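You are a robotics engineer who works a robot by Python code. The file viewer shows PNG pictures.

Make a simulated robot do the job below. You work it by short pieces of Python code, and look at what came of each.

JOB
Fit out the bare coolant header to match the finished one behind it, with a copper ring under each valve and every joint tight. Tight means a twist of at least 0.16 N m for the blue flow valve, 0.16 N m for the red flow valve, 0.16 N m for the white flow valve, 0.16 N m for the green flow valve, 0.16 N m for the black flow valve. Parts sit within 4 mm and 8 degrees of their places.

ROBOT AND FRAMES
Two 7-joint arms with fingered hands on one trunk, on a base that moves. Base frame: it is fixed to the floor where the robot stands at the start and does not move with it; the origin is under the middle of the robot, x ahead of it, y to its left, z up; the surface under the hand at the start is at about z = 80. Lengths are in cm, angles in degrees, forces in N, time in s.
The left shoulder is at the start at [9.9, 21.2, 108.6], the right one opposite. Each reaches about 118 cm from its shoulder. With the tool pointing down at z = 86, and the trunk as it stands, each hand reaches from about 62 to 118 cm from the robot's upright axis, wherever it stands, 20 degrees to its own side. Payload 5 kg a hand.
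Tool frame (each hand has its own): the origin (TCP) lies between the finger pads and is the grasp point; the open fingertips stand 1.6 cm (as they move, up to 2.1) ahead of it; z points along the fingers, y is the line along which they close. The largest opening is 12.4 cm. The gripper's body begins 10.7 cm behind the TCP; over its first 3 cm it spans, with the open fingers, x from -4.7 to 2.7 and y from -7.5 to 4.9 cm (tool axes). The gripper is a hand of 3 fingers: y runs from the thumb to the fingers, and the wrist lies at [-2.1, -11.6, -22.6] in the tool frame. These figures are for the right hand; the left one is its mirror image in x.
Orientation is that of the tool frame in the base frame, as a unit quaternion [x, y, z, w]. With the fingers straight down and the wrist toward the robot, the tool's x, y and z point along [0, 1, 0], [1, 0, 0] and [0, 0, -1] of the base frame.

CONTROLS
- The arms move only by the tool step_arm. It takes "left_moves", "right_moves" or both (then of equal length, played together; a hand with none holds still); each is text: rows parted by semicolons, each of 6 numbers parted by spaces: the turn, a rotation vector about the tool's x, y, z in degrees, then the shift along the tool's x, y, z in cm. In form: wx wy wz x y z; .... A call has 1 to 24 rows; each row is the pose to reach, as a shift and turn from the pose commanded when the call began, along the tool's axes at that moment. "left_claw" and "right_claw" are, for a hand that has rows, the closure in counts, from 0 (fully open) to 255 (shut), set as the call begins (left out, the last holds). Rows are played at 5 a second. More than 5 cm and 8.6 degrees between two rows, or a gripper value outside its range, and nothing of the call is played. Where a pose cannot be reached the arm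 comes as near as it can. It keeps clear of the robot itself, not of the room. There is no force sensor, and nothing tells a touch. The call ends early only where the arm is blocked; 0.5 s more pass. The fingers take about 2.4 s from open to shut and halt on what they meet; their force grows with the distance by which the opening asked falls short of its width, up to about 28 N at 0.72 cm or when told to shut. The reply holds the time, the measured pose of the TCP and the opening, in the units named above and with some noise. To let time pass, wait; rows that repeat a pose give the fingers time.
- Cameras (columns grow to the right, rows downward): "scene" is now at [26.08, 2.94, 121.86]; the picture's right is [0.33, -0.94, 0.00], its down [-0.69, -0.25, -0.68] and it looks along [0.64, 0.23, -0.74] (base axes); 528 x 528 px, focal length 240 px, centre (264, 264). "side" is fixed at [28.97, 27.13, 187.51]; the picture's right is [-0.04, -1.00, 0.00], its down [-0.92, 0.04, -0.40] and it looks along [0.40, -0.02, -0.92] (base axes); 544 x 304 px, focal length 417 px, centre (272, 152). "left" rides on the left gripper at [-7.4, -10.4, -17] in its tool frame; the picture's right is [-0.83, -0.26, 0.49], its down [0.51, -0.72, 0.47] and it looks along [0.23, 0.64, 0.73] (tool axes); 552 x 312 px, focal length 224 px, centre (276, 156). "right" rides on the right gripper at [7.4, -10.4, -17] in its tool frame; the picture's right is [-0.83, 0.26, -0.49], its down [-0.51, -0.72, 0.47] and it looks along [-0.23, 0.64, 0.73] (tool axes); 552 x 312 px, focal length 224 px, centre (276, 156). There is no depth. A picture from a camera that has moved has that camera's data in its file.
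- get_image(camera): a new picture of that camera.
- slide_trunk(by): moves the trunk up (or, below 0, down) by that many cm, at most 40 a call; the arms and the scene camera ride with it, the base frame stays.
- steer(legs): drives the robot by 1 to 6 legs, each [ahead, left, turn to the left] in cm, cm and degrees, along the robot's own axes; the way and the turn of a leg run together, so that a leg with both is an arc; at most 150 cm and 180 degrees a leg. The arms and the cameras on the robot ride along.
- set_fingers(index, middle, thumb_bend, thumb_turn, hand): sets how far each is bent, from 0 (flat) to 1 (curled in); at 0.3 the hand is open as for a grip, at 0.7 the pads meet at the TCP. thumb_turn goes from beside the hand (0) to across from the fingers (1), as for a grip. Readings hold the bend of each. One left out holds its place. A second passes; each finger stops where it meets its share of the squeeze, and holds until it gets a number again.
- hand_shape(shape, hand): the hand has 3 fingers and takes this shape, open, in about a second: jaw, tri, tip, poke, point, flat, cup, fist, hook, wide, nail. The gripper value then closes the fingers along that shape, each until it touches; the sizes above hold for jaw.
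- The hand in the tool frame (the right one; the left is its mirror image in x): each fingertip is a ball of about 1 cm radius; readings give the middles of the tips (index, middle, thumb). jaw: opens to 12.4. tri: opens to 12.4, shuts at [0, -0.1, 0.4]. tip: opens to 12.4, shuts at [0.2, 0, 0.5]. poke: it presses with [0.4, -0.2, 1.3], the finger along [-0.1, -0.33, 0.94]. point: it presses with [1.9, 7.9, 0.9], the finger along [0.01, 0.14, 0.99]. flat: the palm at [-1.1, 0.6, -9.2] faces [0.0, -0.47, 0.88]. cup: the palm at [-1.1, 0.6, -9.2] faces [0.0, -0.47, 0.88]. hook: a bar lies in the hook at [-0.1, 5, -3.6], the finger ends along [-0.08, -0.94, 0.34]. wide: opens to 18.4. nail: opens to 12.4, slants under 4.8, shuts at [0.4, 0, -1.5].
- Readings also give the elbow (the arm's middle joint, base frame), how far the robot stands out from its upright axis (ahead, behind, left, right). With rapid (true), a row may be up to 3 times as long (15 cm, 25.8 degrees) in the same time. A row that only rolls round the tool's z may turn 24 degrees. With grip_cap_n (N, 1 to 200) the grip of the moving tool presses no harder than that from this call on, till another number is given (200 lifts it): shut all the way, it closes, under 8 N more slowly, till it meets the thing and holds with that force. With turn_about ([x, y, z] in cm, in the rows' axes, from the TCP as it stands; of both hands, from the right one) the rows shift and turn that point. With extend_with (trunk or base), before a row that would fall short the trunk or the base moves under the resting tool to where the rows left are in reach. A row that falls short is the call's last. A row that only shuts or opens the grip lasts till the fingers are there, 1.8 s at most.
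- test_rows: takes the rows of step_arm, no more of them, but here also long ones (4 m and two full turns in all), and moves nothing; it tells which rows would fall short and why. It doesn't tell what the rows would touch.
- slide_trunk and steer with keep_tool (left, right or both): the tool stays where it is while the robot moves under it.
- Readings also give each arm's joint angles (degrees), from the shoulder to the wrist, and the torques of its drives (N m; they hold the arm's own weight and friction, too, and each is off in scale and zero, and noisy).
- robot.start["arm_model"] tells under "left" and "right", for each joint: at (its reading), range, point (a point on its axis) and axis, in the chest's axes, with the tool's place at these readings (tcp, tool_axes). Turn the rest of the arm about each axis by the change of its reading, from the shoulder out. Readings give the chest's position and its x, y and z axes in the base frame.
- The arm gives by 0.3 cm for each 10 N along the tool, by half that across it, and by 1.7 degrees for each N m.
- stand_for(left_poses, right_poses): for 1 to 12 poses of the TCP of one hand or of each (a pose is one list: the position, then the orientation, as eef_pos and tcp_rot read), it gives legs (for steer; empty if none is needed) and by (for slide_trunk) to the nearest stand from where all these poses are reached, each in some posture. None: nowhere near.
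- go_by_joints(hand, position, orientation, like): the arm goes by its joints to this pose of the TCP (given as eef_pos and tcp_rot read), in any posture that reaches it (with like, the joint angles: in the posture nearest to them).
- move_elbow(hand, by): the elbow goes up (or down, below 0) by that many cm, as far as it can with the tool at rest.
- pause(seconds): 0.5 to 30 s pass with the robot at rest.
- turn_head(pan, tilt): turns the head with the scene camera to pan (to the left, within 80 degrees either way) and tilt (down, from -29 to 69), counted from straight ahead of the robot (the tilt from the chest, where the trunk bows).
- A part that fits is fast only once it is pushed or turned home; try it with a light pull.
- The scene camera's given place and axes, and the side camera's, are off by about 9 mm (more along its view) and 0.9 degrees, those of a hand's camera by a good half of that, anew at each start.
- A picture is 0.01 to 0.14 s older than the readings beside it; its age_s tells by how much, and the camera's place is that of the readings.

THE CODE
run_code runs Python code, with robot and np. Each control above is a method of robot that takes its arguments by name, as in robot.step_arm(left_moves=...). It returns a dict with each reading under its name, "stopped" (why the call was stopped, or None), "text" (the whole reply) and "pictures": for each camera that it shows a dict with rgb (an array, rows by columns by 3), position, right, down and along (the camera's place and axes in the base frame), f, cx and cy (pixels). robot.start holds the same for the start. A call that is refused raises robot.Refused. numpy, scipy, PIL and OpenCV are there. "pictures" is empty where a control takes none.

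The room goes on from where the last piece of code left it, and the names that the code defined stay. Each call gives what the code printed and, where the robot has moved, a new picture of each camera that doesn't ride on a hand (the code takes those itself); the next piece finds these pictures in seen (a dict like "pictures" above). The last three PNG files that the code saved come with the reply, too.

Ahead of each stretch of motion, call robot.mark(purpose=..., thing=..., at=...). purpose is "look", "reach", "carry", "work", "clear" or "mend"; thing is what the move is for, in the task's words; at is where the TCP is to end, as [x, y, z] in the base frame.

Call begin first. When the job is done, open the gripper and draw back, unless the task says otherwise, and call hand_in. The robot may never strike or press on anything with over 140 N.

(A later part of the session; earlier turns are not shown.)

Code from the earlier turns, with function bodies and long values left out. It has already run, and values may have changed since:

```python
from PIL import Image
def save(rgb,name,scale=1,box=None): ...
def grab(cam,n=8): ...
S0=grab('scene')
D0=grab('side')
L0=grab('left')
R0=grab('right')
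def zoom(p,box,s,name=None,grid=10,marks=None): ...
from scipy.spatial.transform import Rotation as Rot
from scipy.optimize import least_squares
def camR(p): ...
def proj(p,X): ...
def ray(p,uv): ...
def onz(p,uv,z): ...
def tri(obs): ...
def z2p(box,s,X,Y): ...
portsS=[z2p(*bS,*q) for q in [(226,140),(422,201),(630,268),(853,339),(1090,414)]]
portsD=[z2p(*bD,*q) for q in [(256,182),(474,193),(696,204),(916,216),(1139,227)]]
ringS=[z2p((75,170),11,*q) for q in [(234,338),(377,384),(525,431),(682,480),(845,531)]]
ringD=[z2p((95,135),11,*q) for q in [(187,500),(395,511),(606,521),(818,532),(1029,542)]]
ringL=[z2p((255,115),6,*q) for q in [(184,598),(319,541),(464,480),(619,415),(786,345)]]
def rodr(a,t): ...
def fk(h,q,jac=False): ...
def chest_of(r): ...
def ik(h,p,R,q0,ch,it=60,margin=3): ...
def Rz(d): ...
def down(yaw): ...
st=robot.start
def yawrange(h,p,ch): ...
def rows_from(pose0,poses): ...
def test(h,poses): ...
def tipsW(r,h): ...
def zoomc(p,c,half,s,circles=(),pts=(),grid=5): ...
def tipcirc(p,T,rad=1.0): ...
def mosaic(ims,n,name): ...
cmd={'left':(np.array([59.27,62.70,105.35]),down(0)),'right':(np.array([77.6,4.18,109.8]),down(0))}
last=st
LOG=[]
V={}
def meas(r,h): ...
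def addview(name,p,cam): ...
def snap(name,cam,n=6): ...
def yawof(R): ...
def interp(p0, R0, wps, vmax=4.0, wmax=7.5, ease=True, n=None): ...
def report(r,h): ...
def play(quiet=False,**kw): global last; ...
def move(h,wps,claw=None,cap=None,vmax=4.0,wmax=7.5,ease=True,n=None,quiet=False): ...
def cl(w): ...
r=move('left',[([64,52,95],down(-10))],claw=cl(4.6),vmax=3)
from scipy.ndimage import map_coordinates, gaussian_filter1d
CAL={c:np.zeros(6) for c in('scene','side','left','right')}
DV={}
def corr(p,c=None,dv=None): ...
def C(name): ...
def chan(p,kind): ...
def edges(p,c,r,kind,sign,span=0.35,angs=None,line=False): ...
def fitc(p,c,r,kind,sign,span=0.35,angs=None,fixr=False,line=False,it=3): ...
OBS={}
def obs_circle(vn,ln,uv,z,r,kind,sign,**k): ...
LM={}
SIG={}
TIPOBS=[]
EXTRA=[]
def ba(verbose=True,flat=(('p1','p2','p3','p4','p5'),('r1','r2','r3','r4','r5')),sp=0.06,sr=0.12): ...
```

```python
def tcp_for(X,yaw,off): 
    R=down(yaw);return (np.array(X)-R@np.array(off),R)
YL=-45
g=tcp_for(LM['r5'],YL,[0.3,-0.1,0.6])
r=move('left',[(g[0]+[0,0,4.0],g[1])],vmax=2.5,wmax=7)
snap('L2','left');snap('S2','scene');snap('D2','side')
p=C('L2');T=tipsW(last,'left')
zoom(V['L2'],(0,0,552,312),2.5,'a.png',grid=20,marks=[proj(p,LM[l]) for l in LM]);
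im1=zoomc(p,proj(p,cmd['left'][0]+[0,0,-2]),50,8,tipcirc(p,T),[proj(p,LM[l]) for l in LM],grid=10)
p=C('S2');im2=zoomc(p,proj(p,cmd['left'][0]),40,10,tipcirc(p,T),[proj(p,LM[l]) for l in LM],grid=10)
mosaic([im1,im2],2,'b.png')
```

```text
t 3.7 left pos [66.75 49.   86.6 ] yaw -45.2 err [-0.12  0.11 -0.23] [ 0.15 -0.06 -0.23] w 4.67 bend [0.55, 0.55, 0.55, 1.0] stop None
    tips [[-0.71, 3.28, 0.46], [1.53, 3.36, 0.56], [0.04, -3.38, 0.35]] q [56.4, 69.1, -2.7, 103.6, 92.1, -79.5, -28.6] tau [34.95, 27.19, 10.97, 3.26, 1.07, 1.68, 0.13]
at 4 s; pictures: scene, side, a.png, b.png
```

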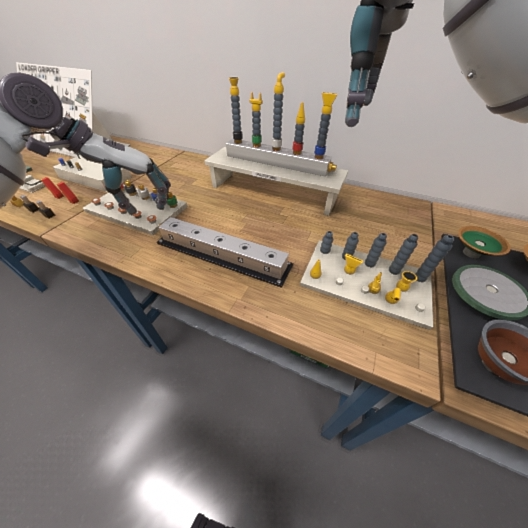

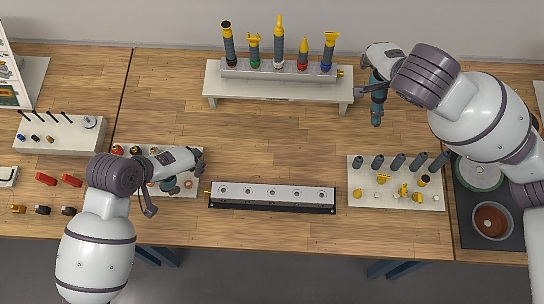

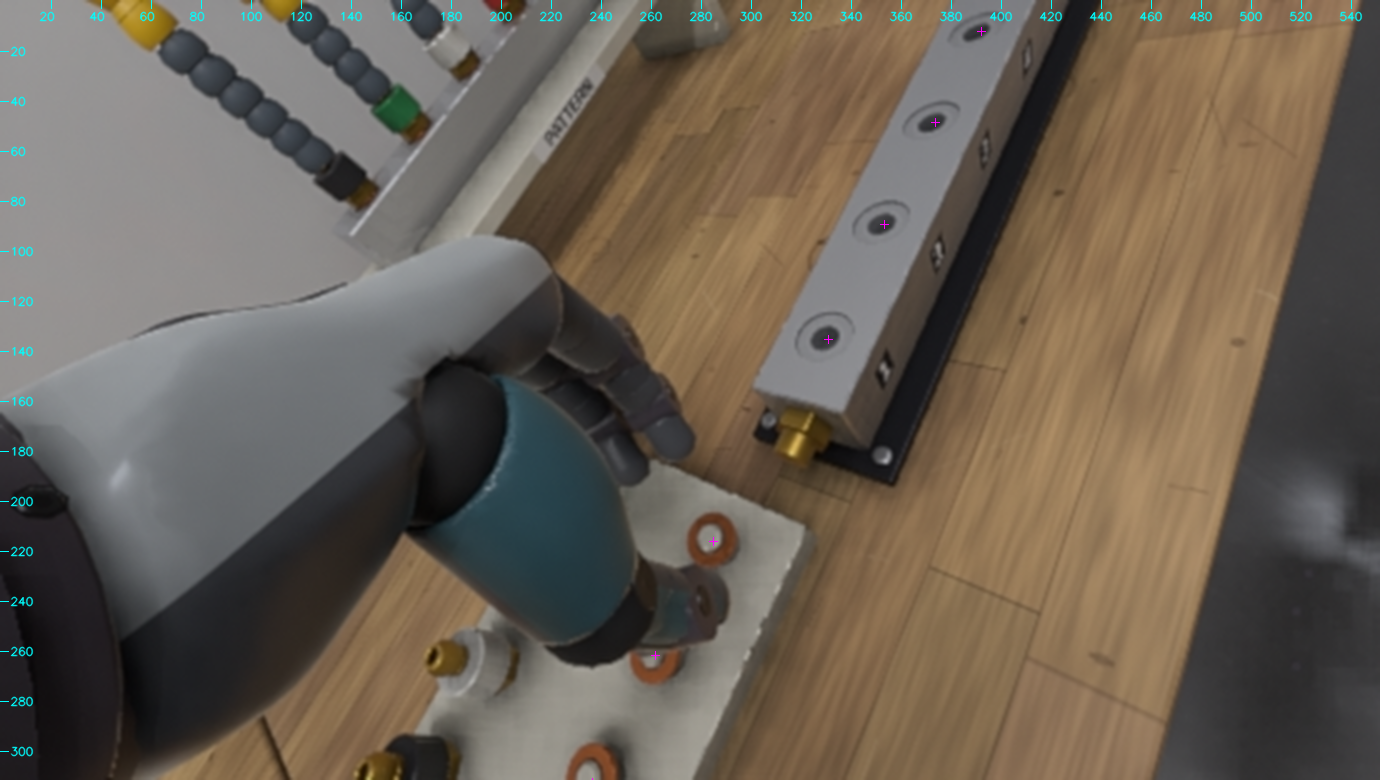

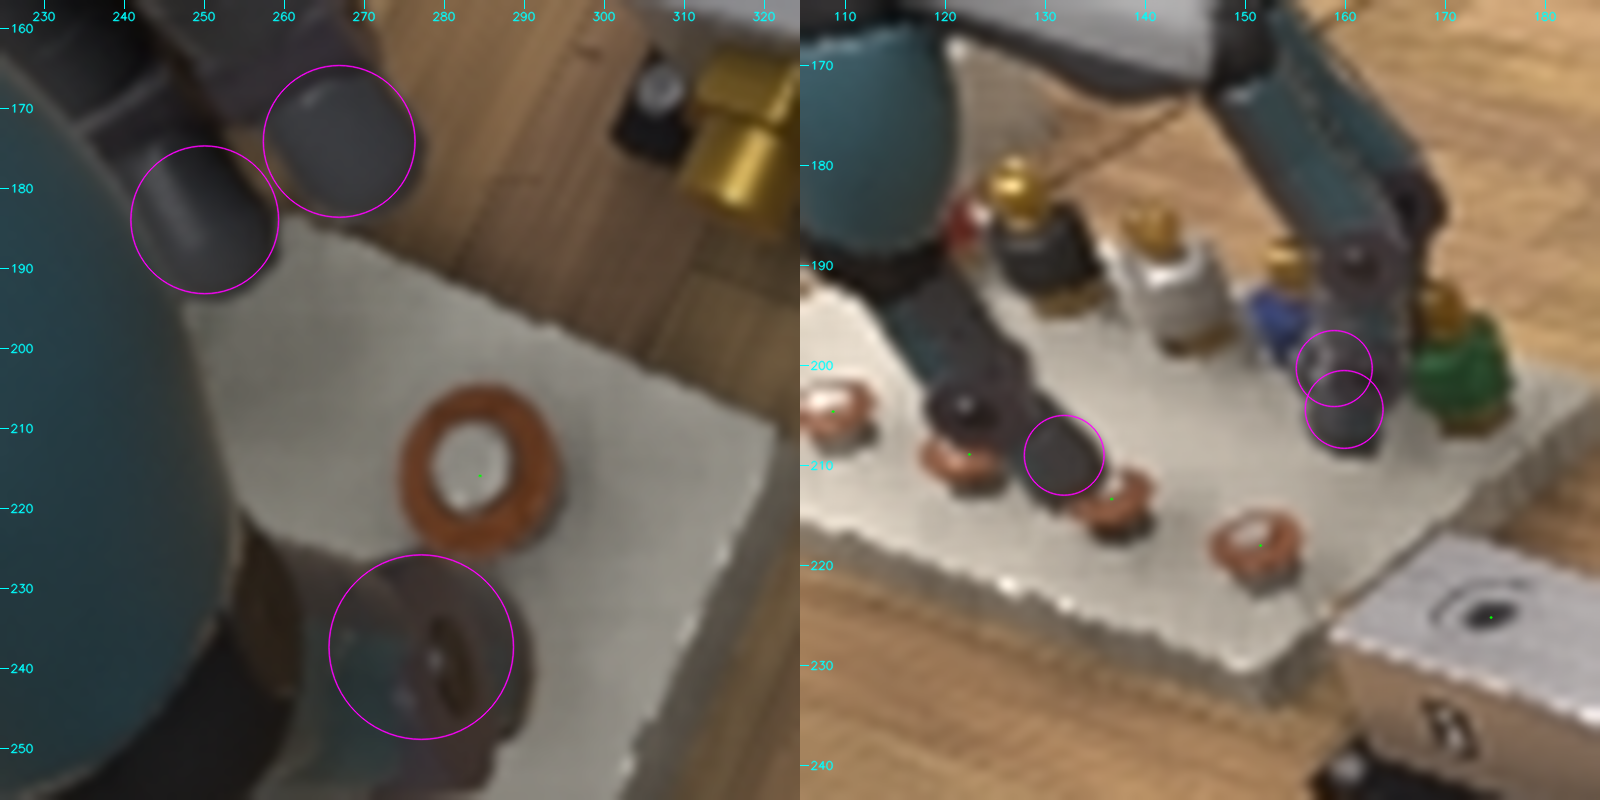

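```python
def auto(vn,names,quiet=True):
    p=C(vn);H,W=p['rgb'].shape[:2];got=[]
    for l in names:
        u=proj(p,LM[l])
        if not(8<u[0]<W-8 and 7<u[1]<H-7): continue
        f=fitc(p,LM[l],0.61,'gray',1,span=0.4) if l[0]=='p' else fitc(p,LM[l],1.2,'copper',-1)
        if f is None or f['n']<40 or f['res']>0.05 or abs(f['r']-(0.61 if l[0]=='p' else 1.2))>0.08: continue
        OBS[(vn,l)]=f['uv'];got.append((l,np.round(f['c']-LM[l],2)[:2].tolist(),round(float(f['r']),2)))
    print(vn,got)
auto('L2',['p1','p2','p3','p4','r5'])
T=tipsW(last,'left')
TIPOBS+= [('L2',T[0],np.array([267.6,174.6]),0.8),('L2',T[1],np.array([250.2,184.3]),0.8),('S2',T[2],np.array([132.3,209.2]),0.6),('S2',T[0],np.array([160.2,205.1]),0.6)]
ba();print(DV)
```

```text
L2 [('p1', [0.12, -0.01], 0.62), ('p2', [0.14, 0.01], 0.61), ('p3', [0.14, 0.05], 0.61), ('p4', [0.19, 0.09], 0.6), ('r5', [0.1, -0.06], 1.21)]
cost 19.7 dof 64
scene [-0.04 -0.11  1.33  0.48  0.08  0.19] +- [0.32 0.39 0.38 0.41 0.3  0.25]
side [-0.28 -0.32 -0.49  0.48 -0.46 -0.36] +- [0.48 0.53 0.45 0.28 0.26 0.24]
left [ 0.29 -0.14 -0.62  0.24  0.15 -0.33] +- [0.09 0.11 0.16 0.2  0.18 0.19]
right [0. 0. 0. 0. 0. 0.] +- [0.33 0.33 0.5  0.33 0.33 0.33]
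p1 [64.3  39.52 84.41] +- [0.1  0.08 0.12]
p2 [63.75 33.14 84.41] +- [0.12 0.09 0.12]
p3 [63.2  26.75 84.4 ] +- [0.13 0.12 0.12]
p4 [62.64 20.39 84.4 ] +- [0.15 0.14 0.12]
p5 [62.09 13.99 84.4 ] +- [0.18 0.17 0.12]
r1 [68.79 69.88 82.4 ] +- [0.14 0.12 0.15]
r2 [68.33 64.71 82.4 ] +- [0.13 0.1  0.15]
r3 [67.89 59.52 82.4 ] +- [0.12 0.09 0.15]
r4 [67.44 54.32 82.4 ] +- [0.11 0.08 0.15]
r5 [66.99 49.12 82.4 ] +- [0.11 0.07 0.15]
big: {('S0', 'r1'): [-0.14, -0.53], ('S0', 'r2'): [-0.02, -0.58], ('S0', 'r4'): [0.09, -0.52]}
{'L0': array([ 0.02,  0.02,  0.01,  0.  , -0.02,  0.08]), 'L1': array([ 0.01, -0.01, -0.03, -0.02,  0.  ,  0.02]), 'L2': array([-0.05, -0.  ,  0.02, -0.02,  0.01, -0.09])}
at 4 s; pictures: none, as the robot has not moved
```

```python
print(tri([(C('L2'),(322,209.7)),(C('L1'),(348,216)),(C('D0'),(196.3,196.8)),(C('S0'),(151,230.5))]))
print(tri([(C('L1'),(376,196)),(C('L0'),(440.3,168.3)),(C('D0'),(210.5,196.8)),(C('S0'),(158.3,226.5))]))
for vn,l in [('L1','p1'),('L1','p2'),('L2','p1')]:
    f=fitc(C(vn),LM[l]+[0,0,.05],1.3,'gray',1,span=0.25,line=True);print(f['c'],f['r'],f['res'])
def err(h): return meas(last,h)[0]-cmd[h][0]
g=tcp_for(LM['r5'],YL,[0.3,-0.1,0.8])
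r=move('left',[(g[0]-err('left')*0.8,g[1])],vmax=1.5)
def look(n,h='left',cams=('scene',),pts=None,half=40,name='b.png',c=None):
    hn=('L' if h=='left' else 'R')+str(n);snap(hn,h);T=tipsW(last,h);c=meas(last,h)[0]+[0,0,-1] if c is None else c
    pts=[LM[l] for l in LM] if pts is None else pts
    p=C(hn);ims=[zoomc(p,proj(p,c),half,560//(2*half),tipcirc(p,T),[proj(p,X) for X in pts],grid=10)]
    for cam in cams:
        vn=('S' if cam=='scene' else 'D')+str(n);snap(vn,cam);p=C(vn);ims.append(zoomc(p,proj(p,c),half//2,2*(560//(2*half)),tipcirc(p,T),[proj(p,X) for X in pts],grid=10))
    mosaic(ims,len(ims),name)
look(3)
auto('L3',['p1','p2','p3','p4','r5'])
```

```text
(array([63.49, 47.02, 81.38]), [array([0.04, 0.04]), array([ 0.11, -0.6 ]), array([-0.33,  0.27]), array([ 0.16, -0.01])])
(array([62.37, 42.77, 84.58]), [array([ 0.04, -1.19]), array([0.13, 0.33]), array([-0.39,  0.18]), array([0.09, 0.11])])
[64.36 39.49 84.46] 1.2284283694565545 0.01710244136923822
[63.76 33.12 84.46] 1.2616144078590241 0.011049560487970234
[64.31 39.51 84.46] 1.2665593267261772 0.008098404576452722
t 4.9 left pos [66.94 48.61 83.27] yaw -45.2 err [-0.   -0.13 -0.11] [ 0.11  0.04 -0.18] w 4.67 bend [0.55, 0.55, 0.55, 1.0] stop None
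    tips [[-0.71, 3.28, 0.46], [1.53, 3.36, 0.56], [0.04, -3.38, 0.35]] q [53.0, 68.0, -2.6, 103.7, 90.5, -76.8, -29.6] tau [35.19, 27.33, 10.16, 4.12, 1.32, 1.7, -0.12]
L3 [('p1', [0.0, 0.02], 0.63), ('p2', [-0.0, 0.01], 0.62), ('p3', [-0.0, -0.01], 0.62), ('r5', [-0.01, 0.07], 1.24)]
at 5 s; pictures: scene, side, b.png
```

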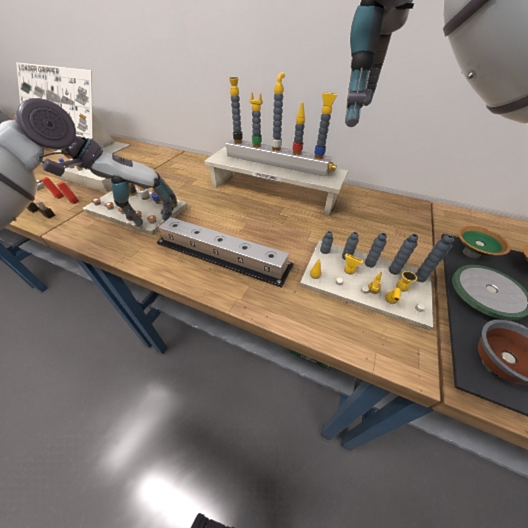

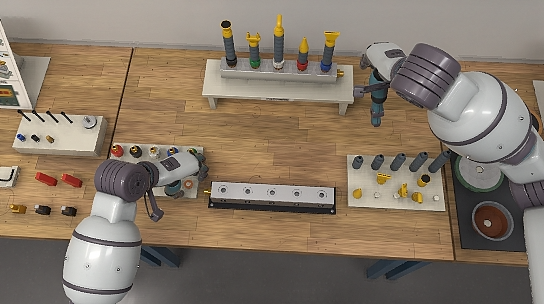

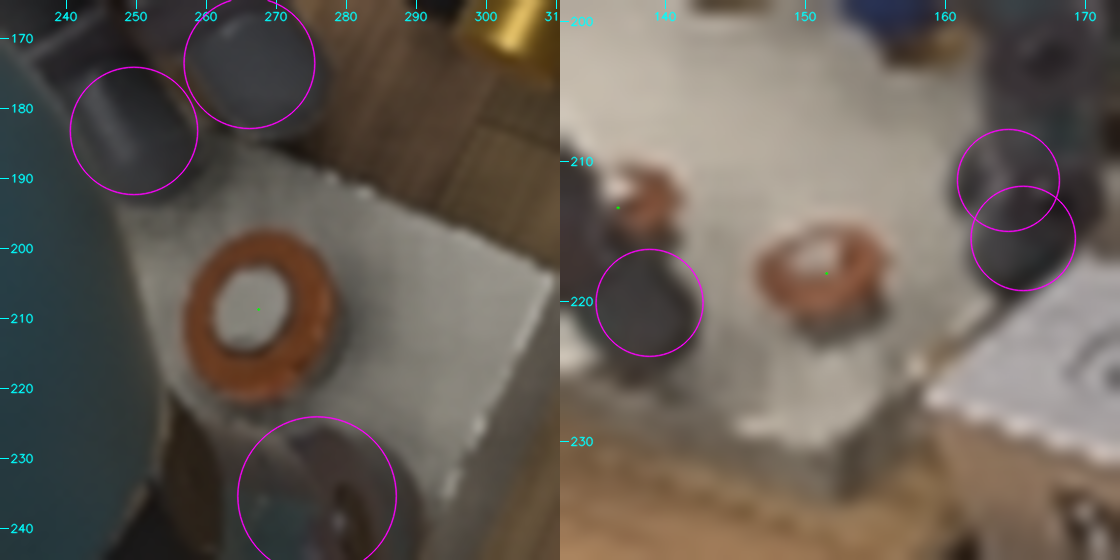

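```python
def grip(h,w,cap=None,n=1,quiet=False):
    return play(quiet=quiet,**{h:[cmd[h]]*n,h+'_claw':255 if w<=0 else cl(w),'grip_cap_n':cap})
def intool(X,h='left',r=None):
    p,R=meas(r or last,h);return R.T@(np.array(X)-p)
print(intool(LM['r5']))
r=grip('left',0,cap=5)
look(4)
```

```text
[ 0.39 -0.32  0.87]
t 6.8 left pos [66.93 48.59 83.3 ] yaw -45.2 err [-0.01 -0.15 -0.08] [ 0.11  0.04 -0.18] w 1.39 bend [0.68, 0.66, 0.63, 1.0] stop None
    tips [[-0.85, 1.35, 0.5], [1.48, 1.63, 0.48], [-0.01, -2.37, 0.42]] q [53.0, 68.0, -2.6, 103.7, 90.5, -76.9, -29.6] tau [35.89, 26.95, 10.13, 3.27, 1.07, 1.47, 0.03]
at 7 s; pictures: scene, side, b.png
```

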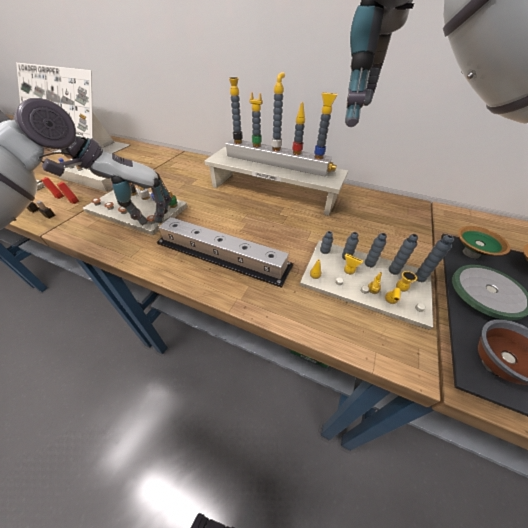

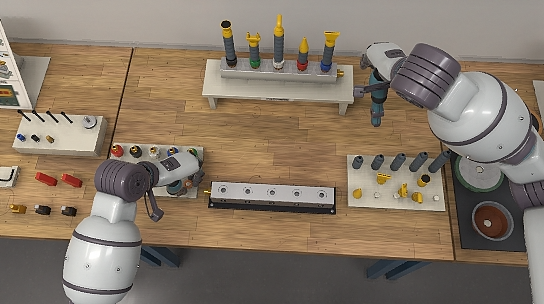

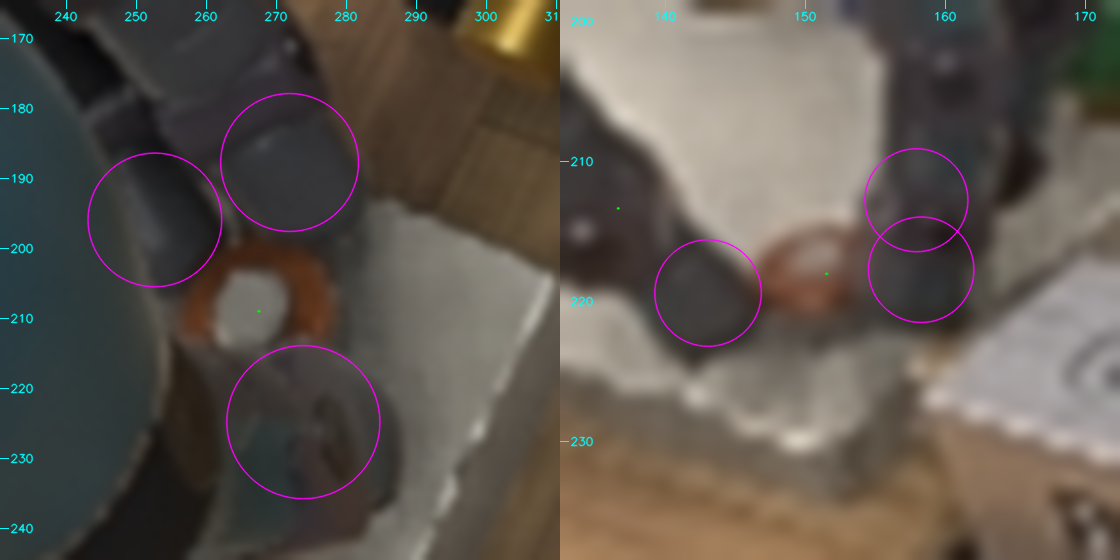

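```python
robot.mark(purpose='carry',thing='copper ring',at=[64.2,39.1,86.1])
off=np.array([0.45,-0.3,0.87])
g=tcp_for(LM['p1'],YL,off);p0=cmd['left'][0]
R=down(YL)
rows=[(p0+[0,0,z],R) for z in (0.6,1.5,2.8)]
rows+=interp(*rows[-1],[(p0+[-0.5,-1.5,4.3],R),([g[0][0]+0.3,g[0][1]+1.2,87.6],R),([g[0][0],g[0][1],86.9],R)],vmax=2.5)
r=play(left=rows)
look(5)
auto('L5',['p2','p3','p4'])
```

```text
t 9.1 left pos [64.31 39.06 87.07] yaw -45.2 err [0.12 0.07 0.17] [ 0.11  0.04 -0.18] w 1.09 bend [0.7, 0.67, 0.65, 1.0] stop None
    tips [[-0.79, 0.98, 0.4], [1.54, 1.35, 0.54], [-0.13, -1.87, 0.34]] q [57.8, 67.4, -6.2, 115.8, 87.1, -78.0, -15.4] tau [34.19, 23.18, 9.09, 1.65, 1.03, 2.09, -0.09]
L5 [('p2', [0.12, 0.03], 0.63), ('p3', [0.13, 0.03], 0.61), ('p4', [0.13, -0.02], 0.61)]
at 9 s; pictures: scene, side, b.png
```

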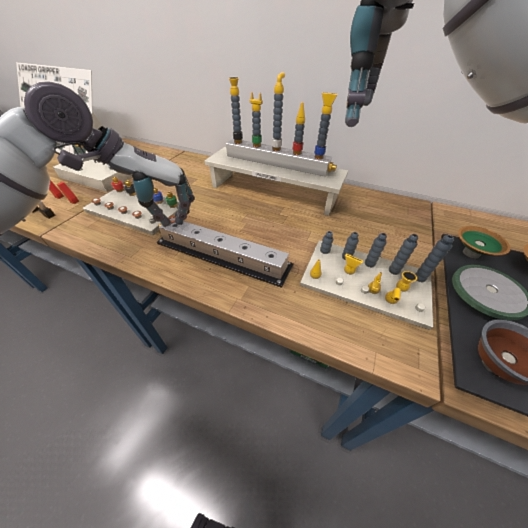

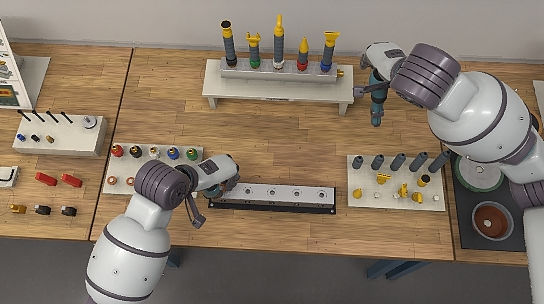

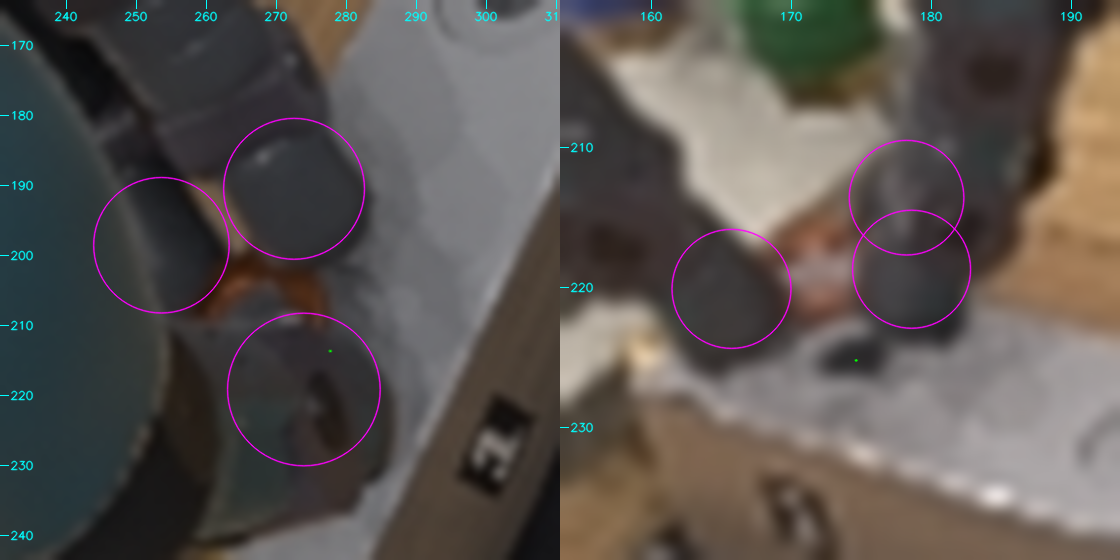

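```python
def circ3(c,r,nrm=(0,0,1),n=48):
    nrm=np.array(nrm,float);nrm/=np.linalg.norm(nrm);a=np.cross(nrm,[1,0,0]);a/=np.linalg.norm(a);b=np.cross(nrm,a);t=np.linspace(0,2*np.pi,n,endpoint=False)
    return np.array(c)+r*(np.outer(np.cos(t),a)+np.outer(np.sin(t),b))
def bright(p,g=0.7):
    q=dict(p);q['rgb']=(255*(p['rgb']/255.)**g).astype(np.uint8);return q
pm,Rm=meas(last,'left');c=pm+Rm@off
ims=[]
for vn,half,s in [('L5',20,14),('S5',10,28),('L4',20,14),('S4',10,28)]:
    p=C(vn);pm,Rm=meas(p['r'],'left');c=pm+Rm@off
    ims.append(zoomc(bright(p),proj(p,c),half,s,[],proj(p,circ3(c,1.15,n=24))))
mosaic(ims,2,'a.png')
```

```text
at 9 s; pictures: a.png
```

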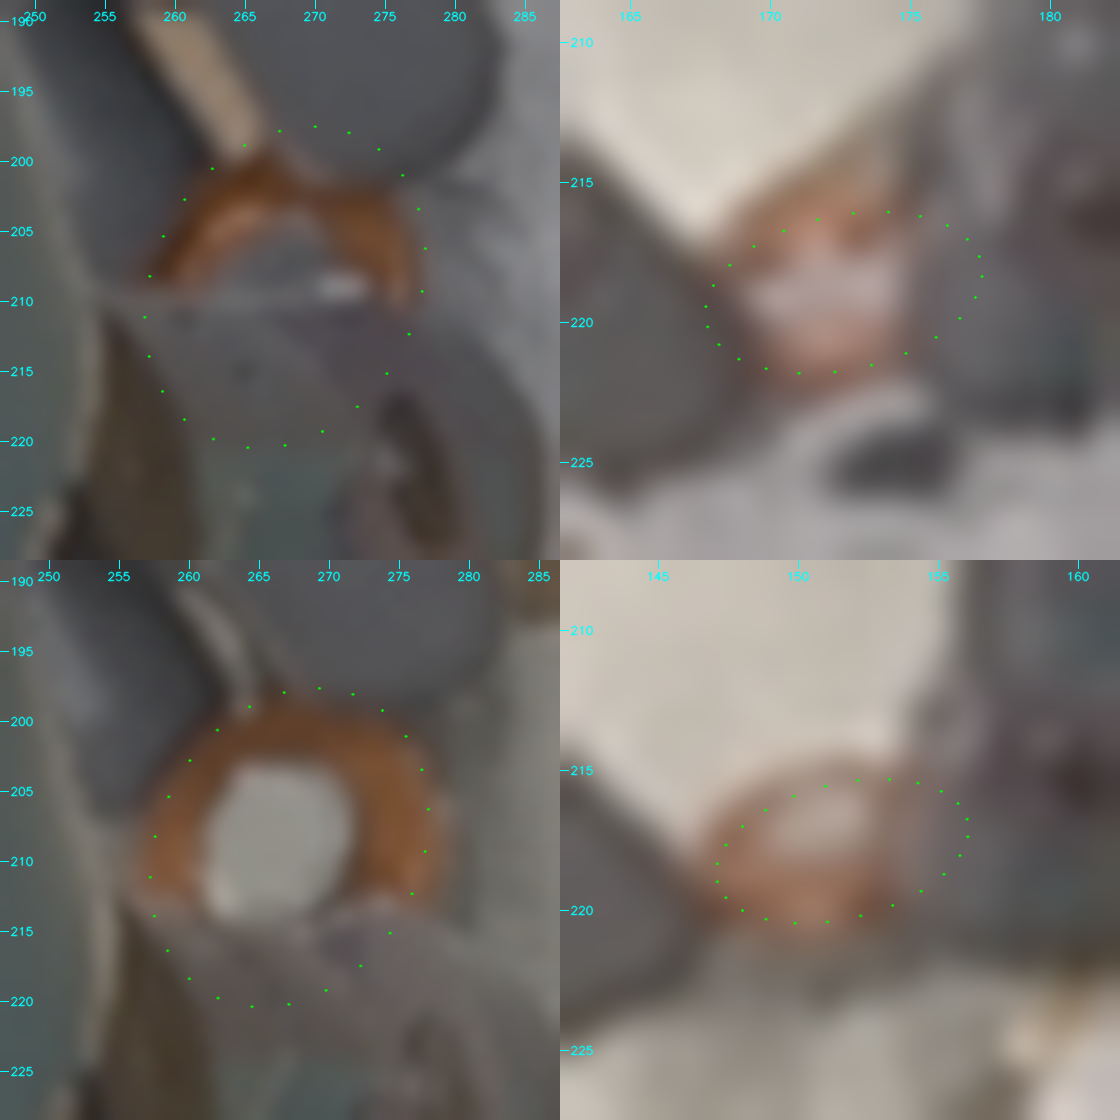

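```python
from scipy.ndimage import gaussian_filter
from scipy.optimize import minimize
def rays(p,box,ss=4):
    us=box[0]-.5+(np.arange((box[2]-box[0])*ss)+.5)/ss;vs=box[1]-.5+(np.arange((box[3]-box[1])*ss)+.5)/ss
    U,Vv=np.meshgrid(us,vs);d=np.stack([(U+.5-p['cx'])/p['f'],(Vv+.5-p['cy'])/p['f'],np.ones_like(U)],-1)@camR(p).T
    return p['position'],d/np.linalg.norm(d,axis=-1,keepdims=True),U,Vv
def hit_sphere(o,d,c,r):
    oc=c-o;b=d@oc;q=b*b-oc@oc+r*r;return np.where(q>0,b-np.sqrt(np.maximum(q,0)),np.inf)
def hit_ring(o,d,c,n,ro,ri,h,ns=7):
    best=np.full(d.shape[:2],np.inf);dn=d@n
    for z in np.linspace(-h/2,h/2,ns):
        t=((c+n*z-o)@n)/dn;X=o+d*t[...,None]-(c+n*z);rr=np.einsum('ijk,ijk->ij',X,X)
        best=np.where((rr<ro*ro)&(rr>ri*ri),np.minimum(best,t),best)
    return best
def down_ss(m,ss,sig): 
    m=gaussian_filter(m.astype(np.float32),sig*ss);return m.reshape(m.shape[0]//ss,ss,m.shape[1]//ss,ss).mean((1,3))
def copper_cov(p,box,hi):
    im=p['rgb'][box[1]:box[3],box[0]:box[2]].astype(np.float32);R,G,B=im[...,0],im[...,1],im[...,2]
    return np.clip((R-G-2)/(R+10)/hi,0,1)
for vn,box in [('L3',(252,193,284,227)),('L5',(252,193,284,227)),('S5',(164,211,180,227))]:
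    im=V[vn]['rgb'][box[1]:box[3],box[0]:box[2]].astype(float);print(vn,np.percentile((im[...,0]-im[...,1]-2)/(im[...,0]+10),[10,50,80,90,97]))
# ring size from the free view L3
p=C('L3');box=(252,193,284,227);o,d,U,Vv=rays(p,box,5);cov=copper_cov(p,box,0.33)
def f(x):
    t=hit_ring(o,d,np.array([x[0],x[1],82.4]),np.array([0,0,1.]),x[2],x[3],x[4]);pin=hit_ring(o,d,np.array([x[5],x[6],82.4+x[7]/2]),np.array([0,0,1.]),0.55,0,x[7])
    return ((down_ss(t<pin,5,0.6)-cov)**2).sum()
so=minimize(f,[66.99,49.15,1.15,0.65,0.3,66.99,49.15,0.2],method='Powell',options=dict(xtol=3e-3,ftol=1e-3));print(so.x,so.fun)
```

```text
L3 [0.   0.03 0.31 0.36 0.38]
L5 [-0.07  0.02  0.11  0.19  0.34]
S5 [0.01 0.04 0.13 0.19 0.26]
[66.96 49.18  1.23  0.59  0.26 67.07 49.15  0.19] 7.287841
at 9 s; pictures: none, as the robot has not moved
```

```python
RO,RI,RH=1.15,0.65,0.3
def ring_res(c,n,pts):
    res=[]
    for vn,kind,uv,s in pts:
        p=C(vn);d=ray(p,uv);o=p['position'];rs=[]
        for z in np.linspace(-RH/2,RH/2,5):
            t=((c+n*z-o)@n)/(d@n);rs.append(np.linalg.norm(o+d*t-c-n*z))
        if kind=='o':res.append((min(rs)-RO)/s)
        elif kind=='i':res.append((max(rs)-RI)/s)
        elif kind=='c':res+=list((proj(p,c)-uv)/s)
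    return res
def ring_gap(c,n,T):
    v=T-c;z=v@n;rad=np.linalg.norm(v-np.outer(z,n),axis=1)
    return np.hypot(np.maximum(rad-RO,0),np.maximum(np.abs(z)-RH/2,0))
def fit_ring(vn,pts,x0,cs=0.08):
    rr=V[vn]['r'];pm,Rm=meas(rr,'left');T=tipsW(rr,'left')
    def un(x): n=np.array([x[3],x[4],1.]);return pm+Rm@x[:3],Rm@(n/np.linalg.norm(n))
    f=lambda x:np.r_[ring_res(*un(x),pts),(ring_gap(*un(x),T)-0.98)/cs]
    so=least_squares(f,x0);c,n=un(so.x);print('tool',so.x,'tilt %.0f'%np.degrees(np.arccos(abs(n[2]))),'cost %.1f'%(2*so.cost),'gaps',ring_gap(c,n,T));return c,n,so
pts=[('L5','o',u,0.05) for u in[(277.4,206.4),(277.1,209.2),(276.1,203.1),(266.4,199.2),(262.9,201.7)]]+[('L5','i',u,0.06) for u in[(262.1,209.1),(264.6,206),(268.6,203.9),(270.7,205.3),(273.2,208.5)]]+[('S5','c',(171.8,218.8),0.5),('S5','o',(171.8,222.3),0.15)]
for cs in (0.08,5):
  for x0 in ([.45,-.3,.9,0,0],[.45,-.3,1.3,0,0],[.45,-.3,1.,.5,-.3],[.45,-.3,1.,-.5,.3],[.45,-.3,1.,0,.5],[.45,-.3,1.,0,-.5]):
    c,n,so=fit_ring('L5',pts,x0,cs)
print(ring_gap(LM['r5']+[-.02,.06,0],np.array([0,0,1.]),tipsW(V['L4']['r'],'left')))
```

```text
tool [ 0.64 -0.46  0.99  0.05  0.26] tilt 15 cost 24.0 gaps [0.95 0.92 0.91]
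tool [ 0.64 -0.46  0.99  0.05  0.26] tilt 15 cost 24.0 gaps [0.95 0.92 0.91]
tool [ 0.64 -0.46  0.99  0.05  0.26] tilt 15 cost 24.0 gaps [0.95 0.92 0.91]
tool [ 0.64 -0.46  0.99  0.05  0.26] tilt 15 cost 24.0 gaps [0.95 0.92 0.91]
tool [ 0.64 -0.46  0.99  0.05  0.26] tilt 15 cost 24.0 gaps [0.95 0.92 0.91]
tool [ 0.64 -0.46  0.99  0.05  0.26] tilt 15 cost 24.0 gaps [0.95 0.92 0.91]
tool [ 0.6  -0.43  0.87  0.09 -0.04] tilt 6 cost 18.3 gaps [0.92 0.88 0.6 ]
tool [ 0.6  -0.43  0.87  0.09 -0.04] tilt 6 cost 18.3 gaps [0.92 0.88 0.6 ]
tool [ 0.6  -0.43  0.87  0.09 -0.04] tilt 6 cost 18.3 gaps [0.92 0.88 0.6 ]
tool [ 0.6  -0.43  0.87  0.09 -0.04] tilt 6 cost 18.3 gaps [0.92 0.88 0.6 ]
tool [ 0.6  -0.43  0.87  0.09 -0.04] tilt 6 cost 18.3 gaps [0.92 0.88 0.6 ]
tool [ 0.6  -0.43  0.87  0.09 -0.04] tilt 6 cost 18.3 gaps [0.92 0.88 0.6 ]
[1.04 1.15 0.95]
at 9 s; pictures: none, as the robot has not moved
```

```python
SIG[('L3','r5')]=0.5
ba(False);print(CAL['left'],{k:v for k,v in DV.items()},LM['p1'])
def truepose(vn):
    h=V[vn]['cam'];pm,Rm=meas(V[vn]['r'],h);dv=DV.get(vn,np.zeros(6));return pm+dv[:3],Rot.from_rotvec(dv[3:],degrees=True).as_matrix()@Rm
off=np.array([0.61,-0.38,0.97])
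pt,Rt=truepose('L5');ring=pt+Rt@off;print('ring',ring,'port',LM['p1'])
d=LM['p1']-ring;d[2]=86.2-pt[2];print(d)
r=move('left',[(cmd['left'][0]+d,cmd['left'][1])],n=2)
look(6,pts=circ3(LM['p1']+[0,0,.1],1.27,n=24))
auto('L6',['p2','p3','p4']);ba(False);pt,Rt=truepose('L6');print(pt,pt+Rt@off-LM['p1'])
```

```text
[ 0.3  -0.17 -0.54  0.16  0.13 -0.42] {'L0': array([ 0.01,  0.01,  0.01, -0.  , -0.02,  0.08]), 'L1': array([ 0.02, -0.  , -0.03, -0.01, -0.  ,  0.04]), 'L2': array([-0.04,  0.03,  0.04, -0.05,  0.01, -0.08]), 'L3': array([ 0.03, -0.02, -0.  ,  0.01,  0.  ,  0.03]), 'L5': array([-0.04, -0.01, -0.02,  0.03,  0.01, -0.04])} [64.34 39.55 84.42]
ring [64.43 39.75 86.08] port [64.34 39.55 84.42]
[-0.09 -0.2  -0.85]
t 10.0 left pos [64.08 38.94 86.32] yaw -45.2 err [-0.02  0.15  0.27] [ 0.26 -0.02 -0.18] w 1.11 bend [0.7, 0.67, 0.64, 1.0] stop None
    tips [[-0.79, 0.98, 0.4], [1.54, 1.35, 0.54], [0.12, -1.91, 0.36]] q [56.8, 67.4, -6.0, 116.1, 86.7, -77.4, -15.4] tau [30.49, 22.13, 6.36, 2.35, 0.57, 0.66, -0.14]
L6 [('p2', [0.01, -0.03], 0.62), ('p3', [0.01, 0.01], 0.61), ('p4', [-0.0, 0.0], 0.6)]
[64.07 38.96 86.33] [-0.11  0.12  0.94]
at 10 s; pictures: scene, side, b.png
```

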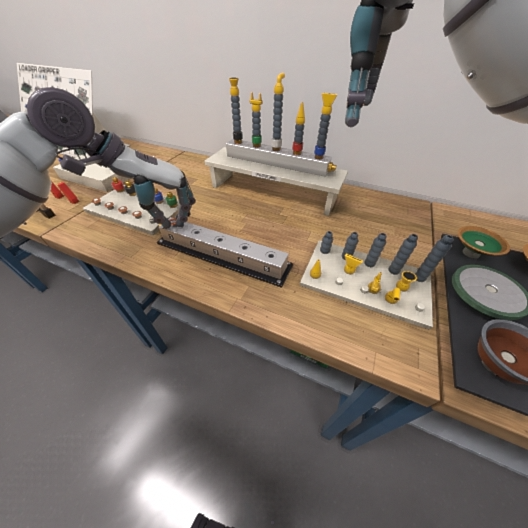

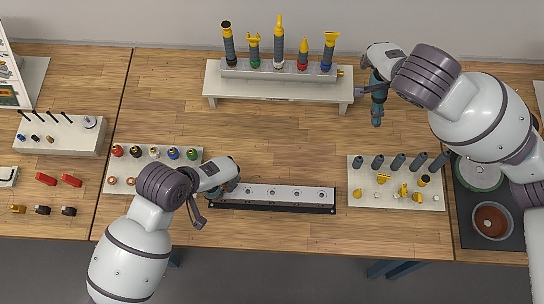

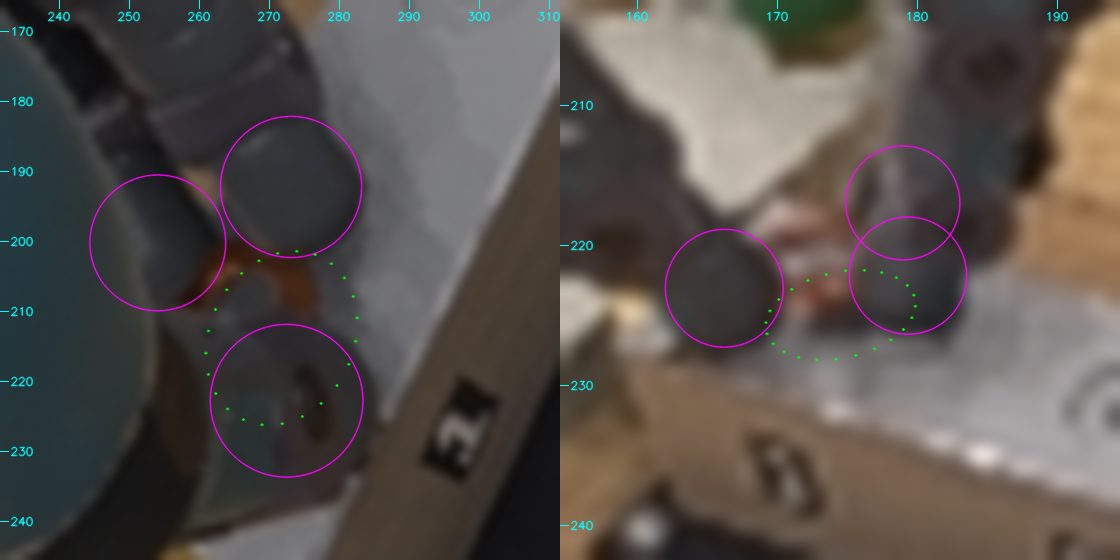

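```python
ims=[]
for vn,half,s in [('L6',20,14),('S6',10,28)]:
    p=C(vn);pm,Rm=truepose('L6');c=pm+Rm@off
    ims.append(zoomc(bright(p),proj(p,c),half,s,[],np.r_[proj(p,circ3(c,1.15,Rm@[.05,.2,1],n=24)),proj(p,circ3(c,.65,Rm@[.05,.2,1],n=12))]))
mosaic(ims,2,'a.png')
```

```text
at 10 s; pictures: a.png
```

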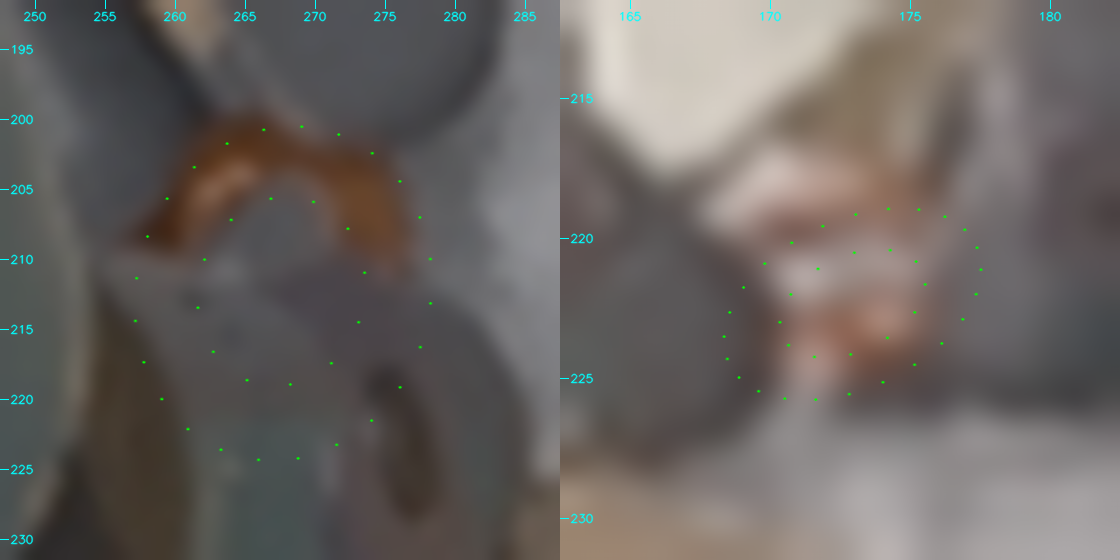

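```python
zl=lambda X,Y:z2p((248,192),14,X,Y);zs=lambda X,Y:z2p((163,212),28,X-560,Y)
pts=[('L6','o',zl(*u),0.05) for u in[(413,235),(411,265),(400,185),(262,118),(215,133)]]+[('L6','i',zl(*u),0.06) for u in[(197,250),(235,205),(285,178),(320,200),(355,255)]]+[('S6','c',zs(845,277),0.5),('S6','o',zs(860,372),0.12),('S6','o',zs(830,170),0.2)]
for cs in (0.1,5):
    c,n,so=fit_ring('L6',pts,[.45,-.3,.9,0,0],cs);print(c-LM['p1'],n)
```

```text
tool [ 0.63 -0.44  0.73  0.2   0.43] tilt 25 cost 24.0 gaps [0.89 0.92 0.86]
[-0.12  0.16  1.17] [ 0.4  -0.14 -0.9 ]
tool [ 0.59 -0.42  0.64  0.1   0.06] tilt 7 cost 14.3 gaps [0.82 0.86 0.46]
[-0.14  0.11  1.26] [ 0.11  0.04 -0.99]
at 10 s; pictures: none, as the robot has not moved
```

```python
r=move('left',[(cmd['left'][0]+[0.12,-0.15,0.06],cmd['left'][1])],n=1)
robot.mark(purpose='clear',thing='copper ring',at=list(cmd['left'][0]+[0,0,3]))
r=grip('left',3.2)
look(7,pts=circ3(LM['p1']+[0,0,.1],1.27,n=24),half=28)
```

```text
t 10.6 left pos [64.32 38.73 86.48] yaw -45.1 err [0.1  0.09 0.37] [ 0.21  0.09 -0.08] w 1.09 bend [0.71, 0.67, 0.64, 1.0] stop None
    tips [[-0.86, 0.77, 0.4], [1.48, 1.41, 0.48], [0.15, -1.96, 0.42]] q [57.6, 67.2, -6.6, 116.0, 86.5, -77.8, -15.2] tau [29.94, 21.54, 6.67, 2.83, 0.61, 1.57, 0.1]
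t 12.3 left pos [64.33 38.8  86.39] yaw -45.0 err [0.11 0.16 0.28] [ 0.04 -0.11  0.03] w 3.5 bend [0.6, 0.59, 0.59, 1.0] stop None
    tips [[-0.84, 2.55, 0.52], [1.54, 2.77, 0.58], [0.02, -2.8, 0.37]] q [57.1, 67.1, -6.3, 116.1, 86.7, -77.4, -15.3] tau [29.2, 21.8, 7.04, 2.78, 0.41, 1.46, -0.04]
at 12 s; pictures: scene, side, b.png
```

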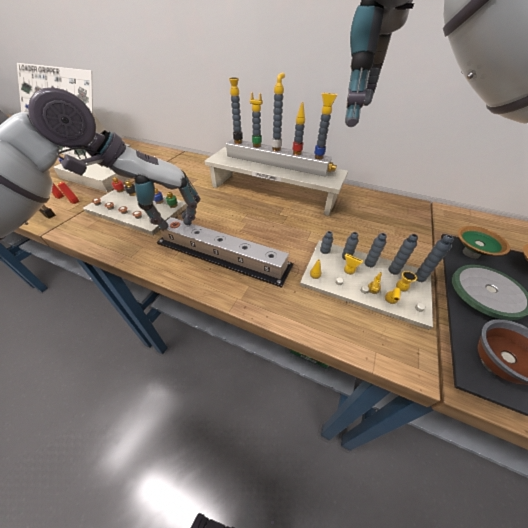

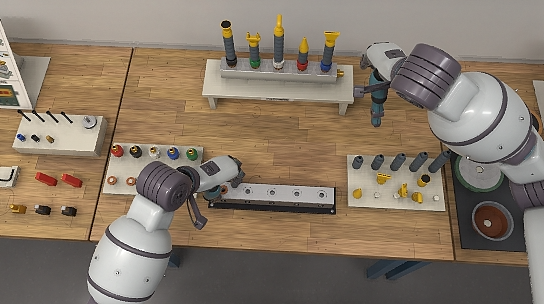

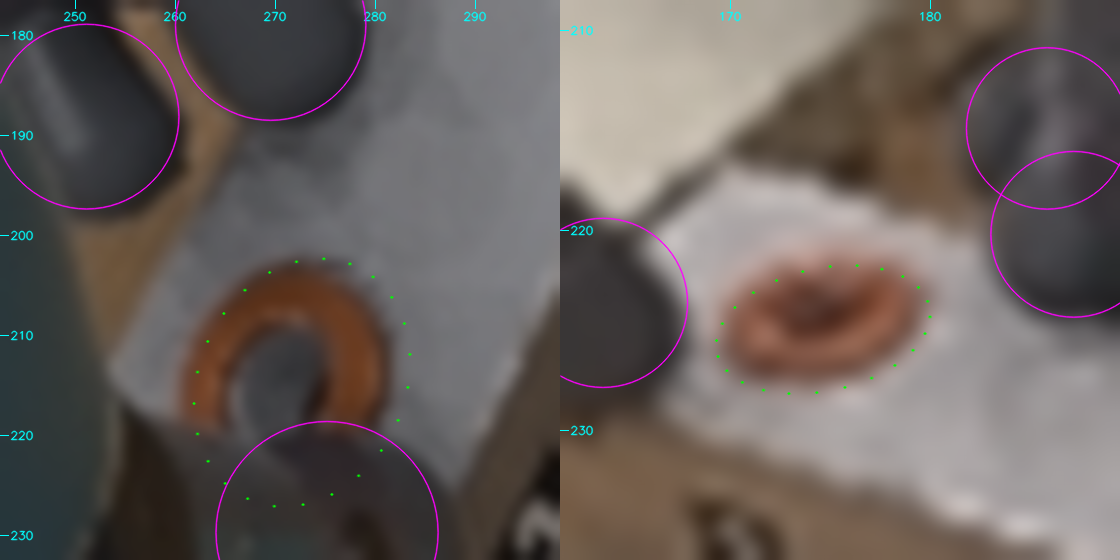

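```python
def pnp(vn,names=None,sp=0.06,sr=0.12):
    ks=[k for k in OBS if k[0]==vn and k[1] in LM and (names is None or k[1] in names)]
    def f(dv):
        p=corr(V[vn],dv=dv);return np.r_[np.concatenate([(proj(p,LM[k[1]])-OBS[k])/SIG.get(k,0.15 if k[1][0]=='p' else 0.3) for k in ks]),dv/np.array([sp]*3+[sr]*3)]
    if ks: DV[vn]=least_squares(f,np.zeros(6)).x
    return DV.get(vn)
auto('L7',['p2','p3','p4']);print(pnp('L7'))
p=C('L7')
f=fitc(p,LM['p1']+[0,0,.15],1.2,'copper',-1,angs=np.arange(-130,75,7.5),fixr=True);print(f['c']-LM['p1'],f['res'])
f2=fitc(C('S7'),LM['p1']+[0,0,.15],1.2,'copper',-1);print(f2['c']-LM['p1'],f2['r'],f2['res'])
zoom(bright(p),(245,150,305,230),12,'a.png',marks=list(proj(p,f['X']))+[proj(p,LM['p1'])]);
```

```text
L7 [('p2', [0.07, 0.03], 0.63), ('p3', [0.07, -0.01], 0.61), ('p4', [0.07, -0.04], 0.6)]
[-0.03 -0.05 -0.06  0.06 -0.    0.02]
[0.11 0.09 0.15] 0.011103732078025619
[0.16 0.18 0.15] 1.2617521701810894 0.04433588255246357
at 12 s; pictures: a.png
```

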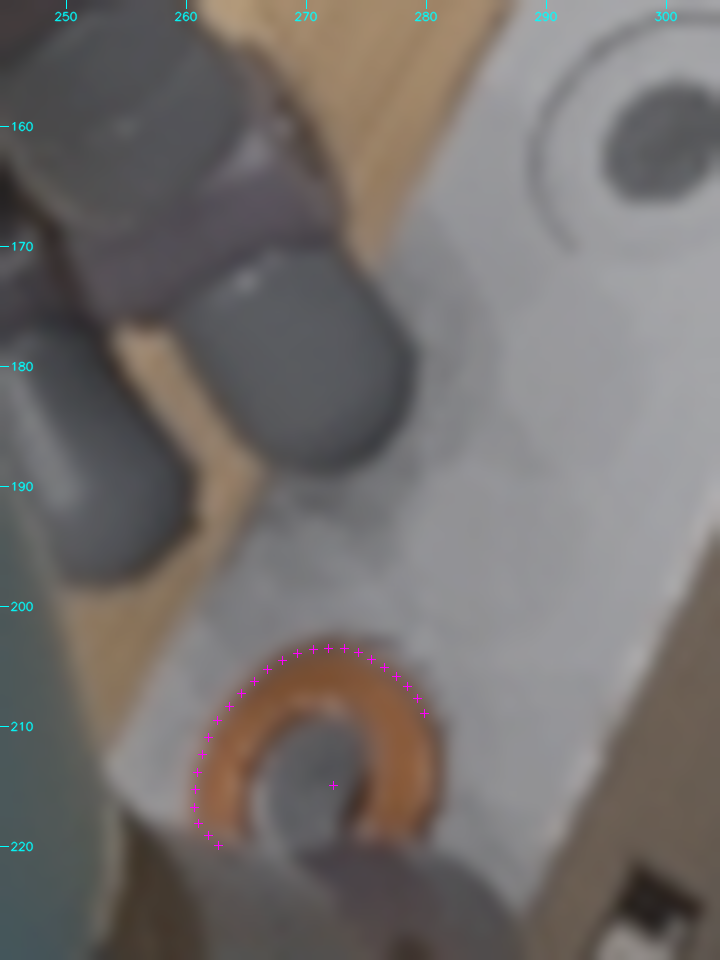

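```python
def hop(h,target,zc,claw=None,cap=None,up=(0.7,1.8),dn=(1.6,0.5),vmax=3.5,quiet=False,wmax=7.5):
    # rise, arc over at height zc, come down straight
    p0,R0=cmd[h];p1,R1=np.array(target[0],float),target[1]
    rows=[(p0+[0,0,z],R0) for z in up];a=rows[-1][0] if up else p0;b=p1+[0,0,dn[0]]
    za=max(zc,a[2]+0.6);zb=max(zc,b[2]+0.6)
    t=np.linspace(0,1,60)[:,None];s=3*t**2-2*t**3
    D=np.linalg.norm((b-a)[:2]);k=min(0.5,3.0/max(D,1e-3))
    A1=np.r_[a[:2],za];B1=np.r_[b[:2],zb];A2=A1+(B1-A1)*k;B2=B1+(A1-B1)*k
    u=np.linspace(0,1,12)[:,None];bz=lambda p,q,r:(1-u)**2*p+2*u*(1-u)*q+u**2*r
    P=np.vstack([bz(a,A1,A2),bz(B2,B1,b)]);L=np.r_[0,np.cumsum(np.linalg.norm(np.diff(P,axis=0),axis=1)+1e-9)]
    w=Rot.from_matrix(R0.T@R1).as_rotvec();n=int(np.ceil(max(L[-1]/vmax,np.degrees(np.linalg.norm(w))/wmax)+0.8))
    ww=np.ones(n);ww[0]=0.65;ww[-1]=0.55
    for f in np.cumsum(ww)/ww.sum():
        rows.append((np.array([np.interp(f*L[-1],L,P[:,i]) for i in range(3)]),R0@Rot.from_rotvec(w*f).as_matrix()))
    rows+=[(p1+[0,0,z],R1) for z in dn[1:]]+[(p1,R1)]
    return play(quiet=quiet,**{h:rows,h+'_claw':claw,'grip_cap_n':cap})
g=tcp_for(LM['r4'],YL,[0.28,-0.12,0.68])
robot.mark(purpose='reach',thing='copper ring',at=list(g[0]))
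r=hop('left',(g[0]-[-0.03,-0.03,-0.12],g[1]),88.3,claw=cl(4.0),dn=(2.8,1.2,0.3))
look(8)
auto('L8',['p2','p3','r4']);print(pnp('L8'));pt,Rt=truepose('L8');print(Rt.T@(LM['r4']-pt))
p=C('L8');f=fitc(p,LM['p1']+[0,0,.15],1.2,'copper',-1);print(f['c']-LM['p1'],f['r'],f['res'])
Image.fromarray(zoomc(bright(p),proj(p,LM['p1']),18,20,[],proj(p,circ3(LM['p1']+[0,0,.1],1.27,n=24)))).save('a.png')
```

```text
t 14.9 left pos [67.3  54.17 83.16] yaw -45.0 err [-0.07  0.09 -0.03] [ 0.04 -0.11  0.03] w 4.06 bend [0.57, 0.57, 0.57, 1.0] stop None
    tips [[-0.76, 2.92, 0.55], [1.52, 2.99, 0.5], [0.04, -3.06, 0.33]] q [52.4, 68.9, -0.6, 97.1, 93.1, -78.1, -36.6] tau [32.4, 27.13, 8.42, 2.76, 0.8, 0.99, 0.0]
L8 [('p2', [0.05, -0.13], 0.62), ('r4', [0.04, -0.08], 1.25)]
[-0.02  0.06 -0.03  0.03 -0.01 -0.02]
[0.19 0.05 0.74]
[0.08 0.   0.15] 1.1936237667934502 0.02047366696813413
at 15 s; pictures: scene, side, b.png, a.png
```

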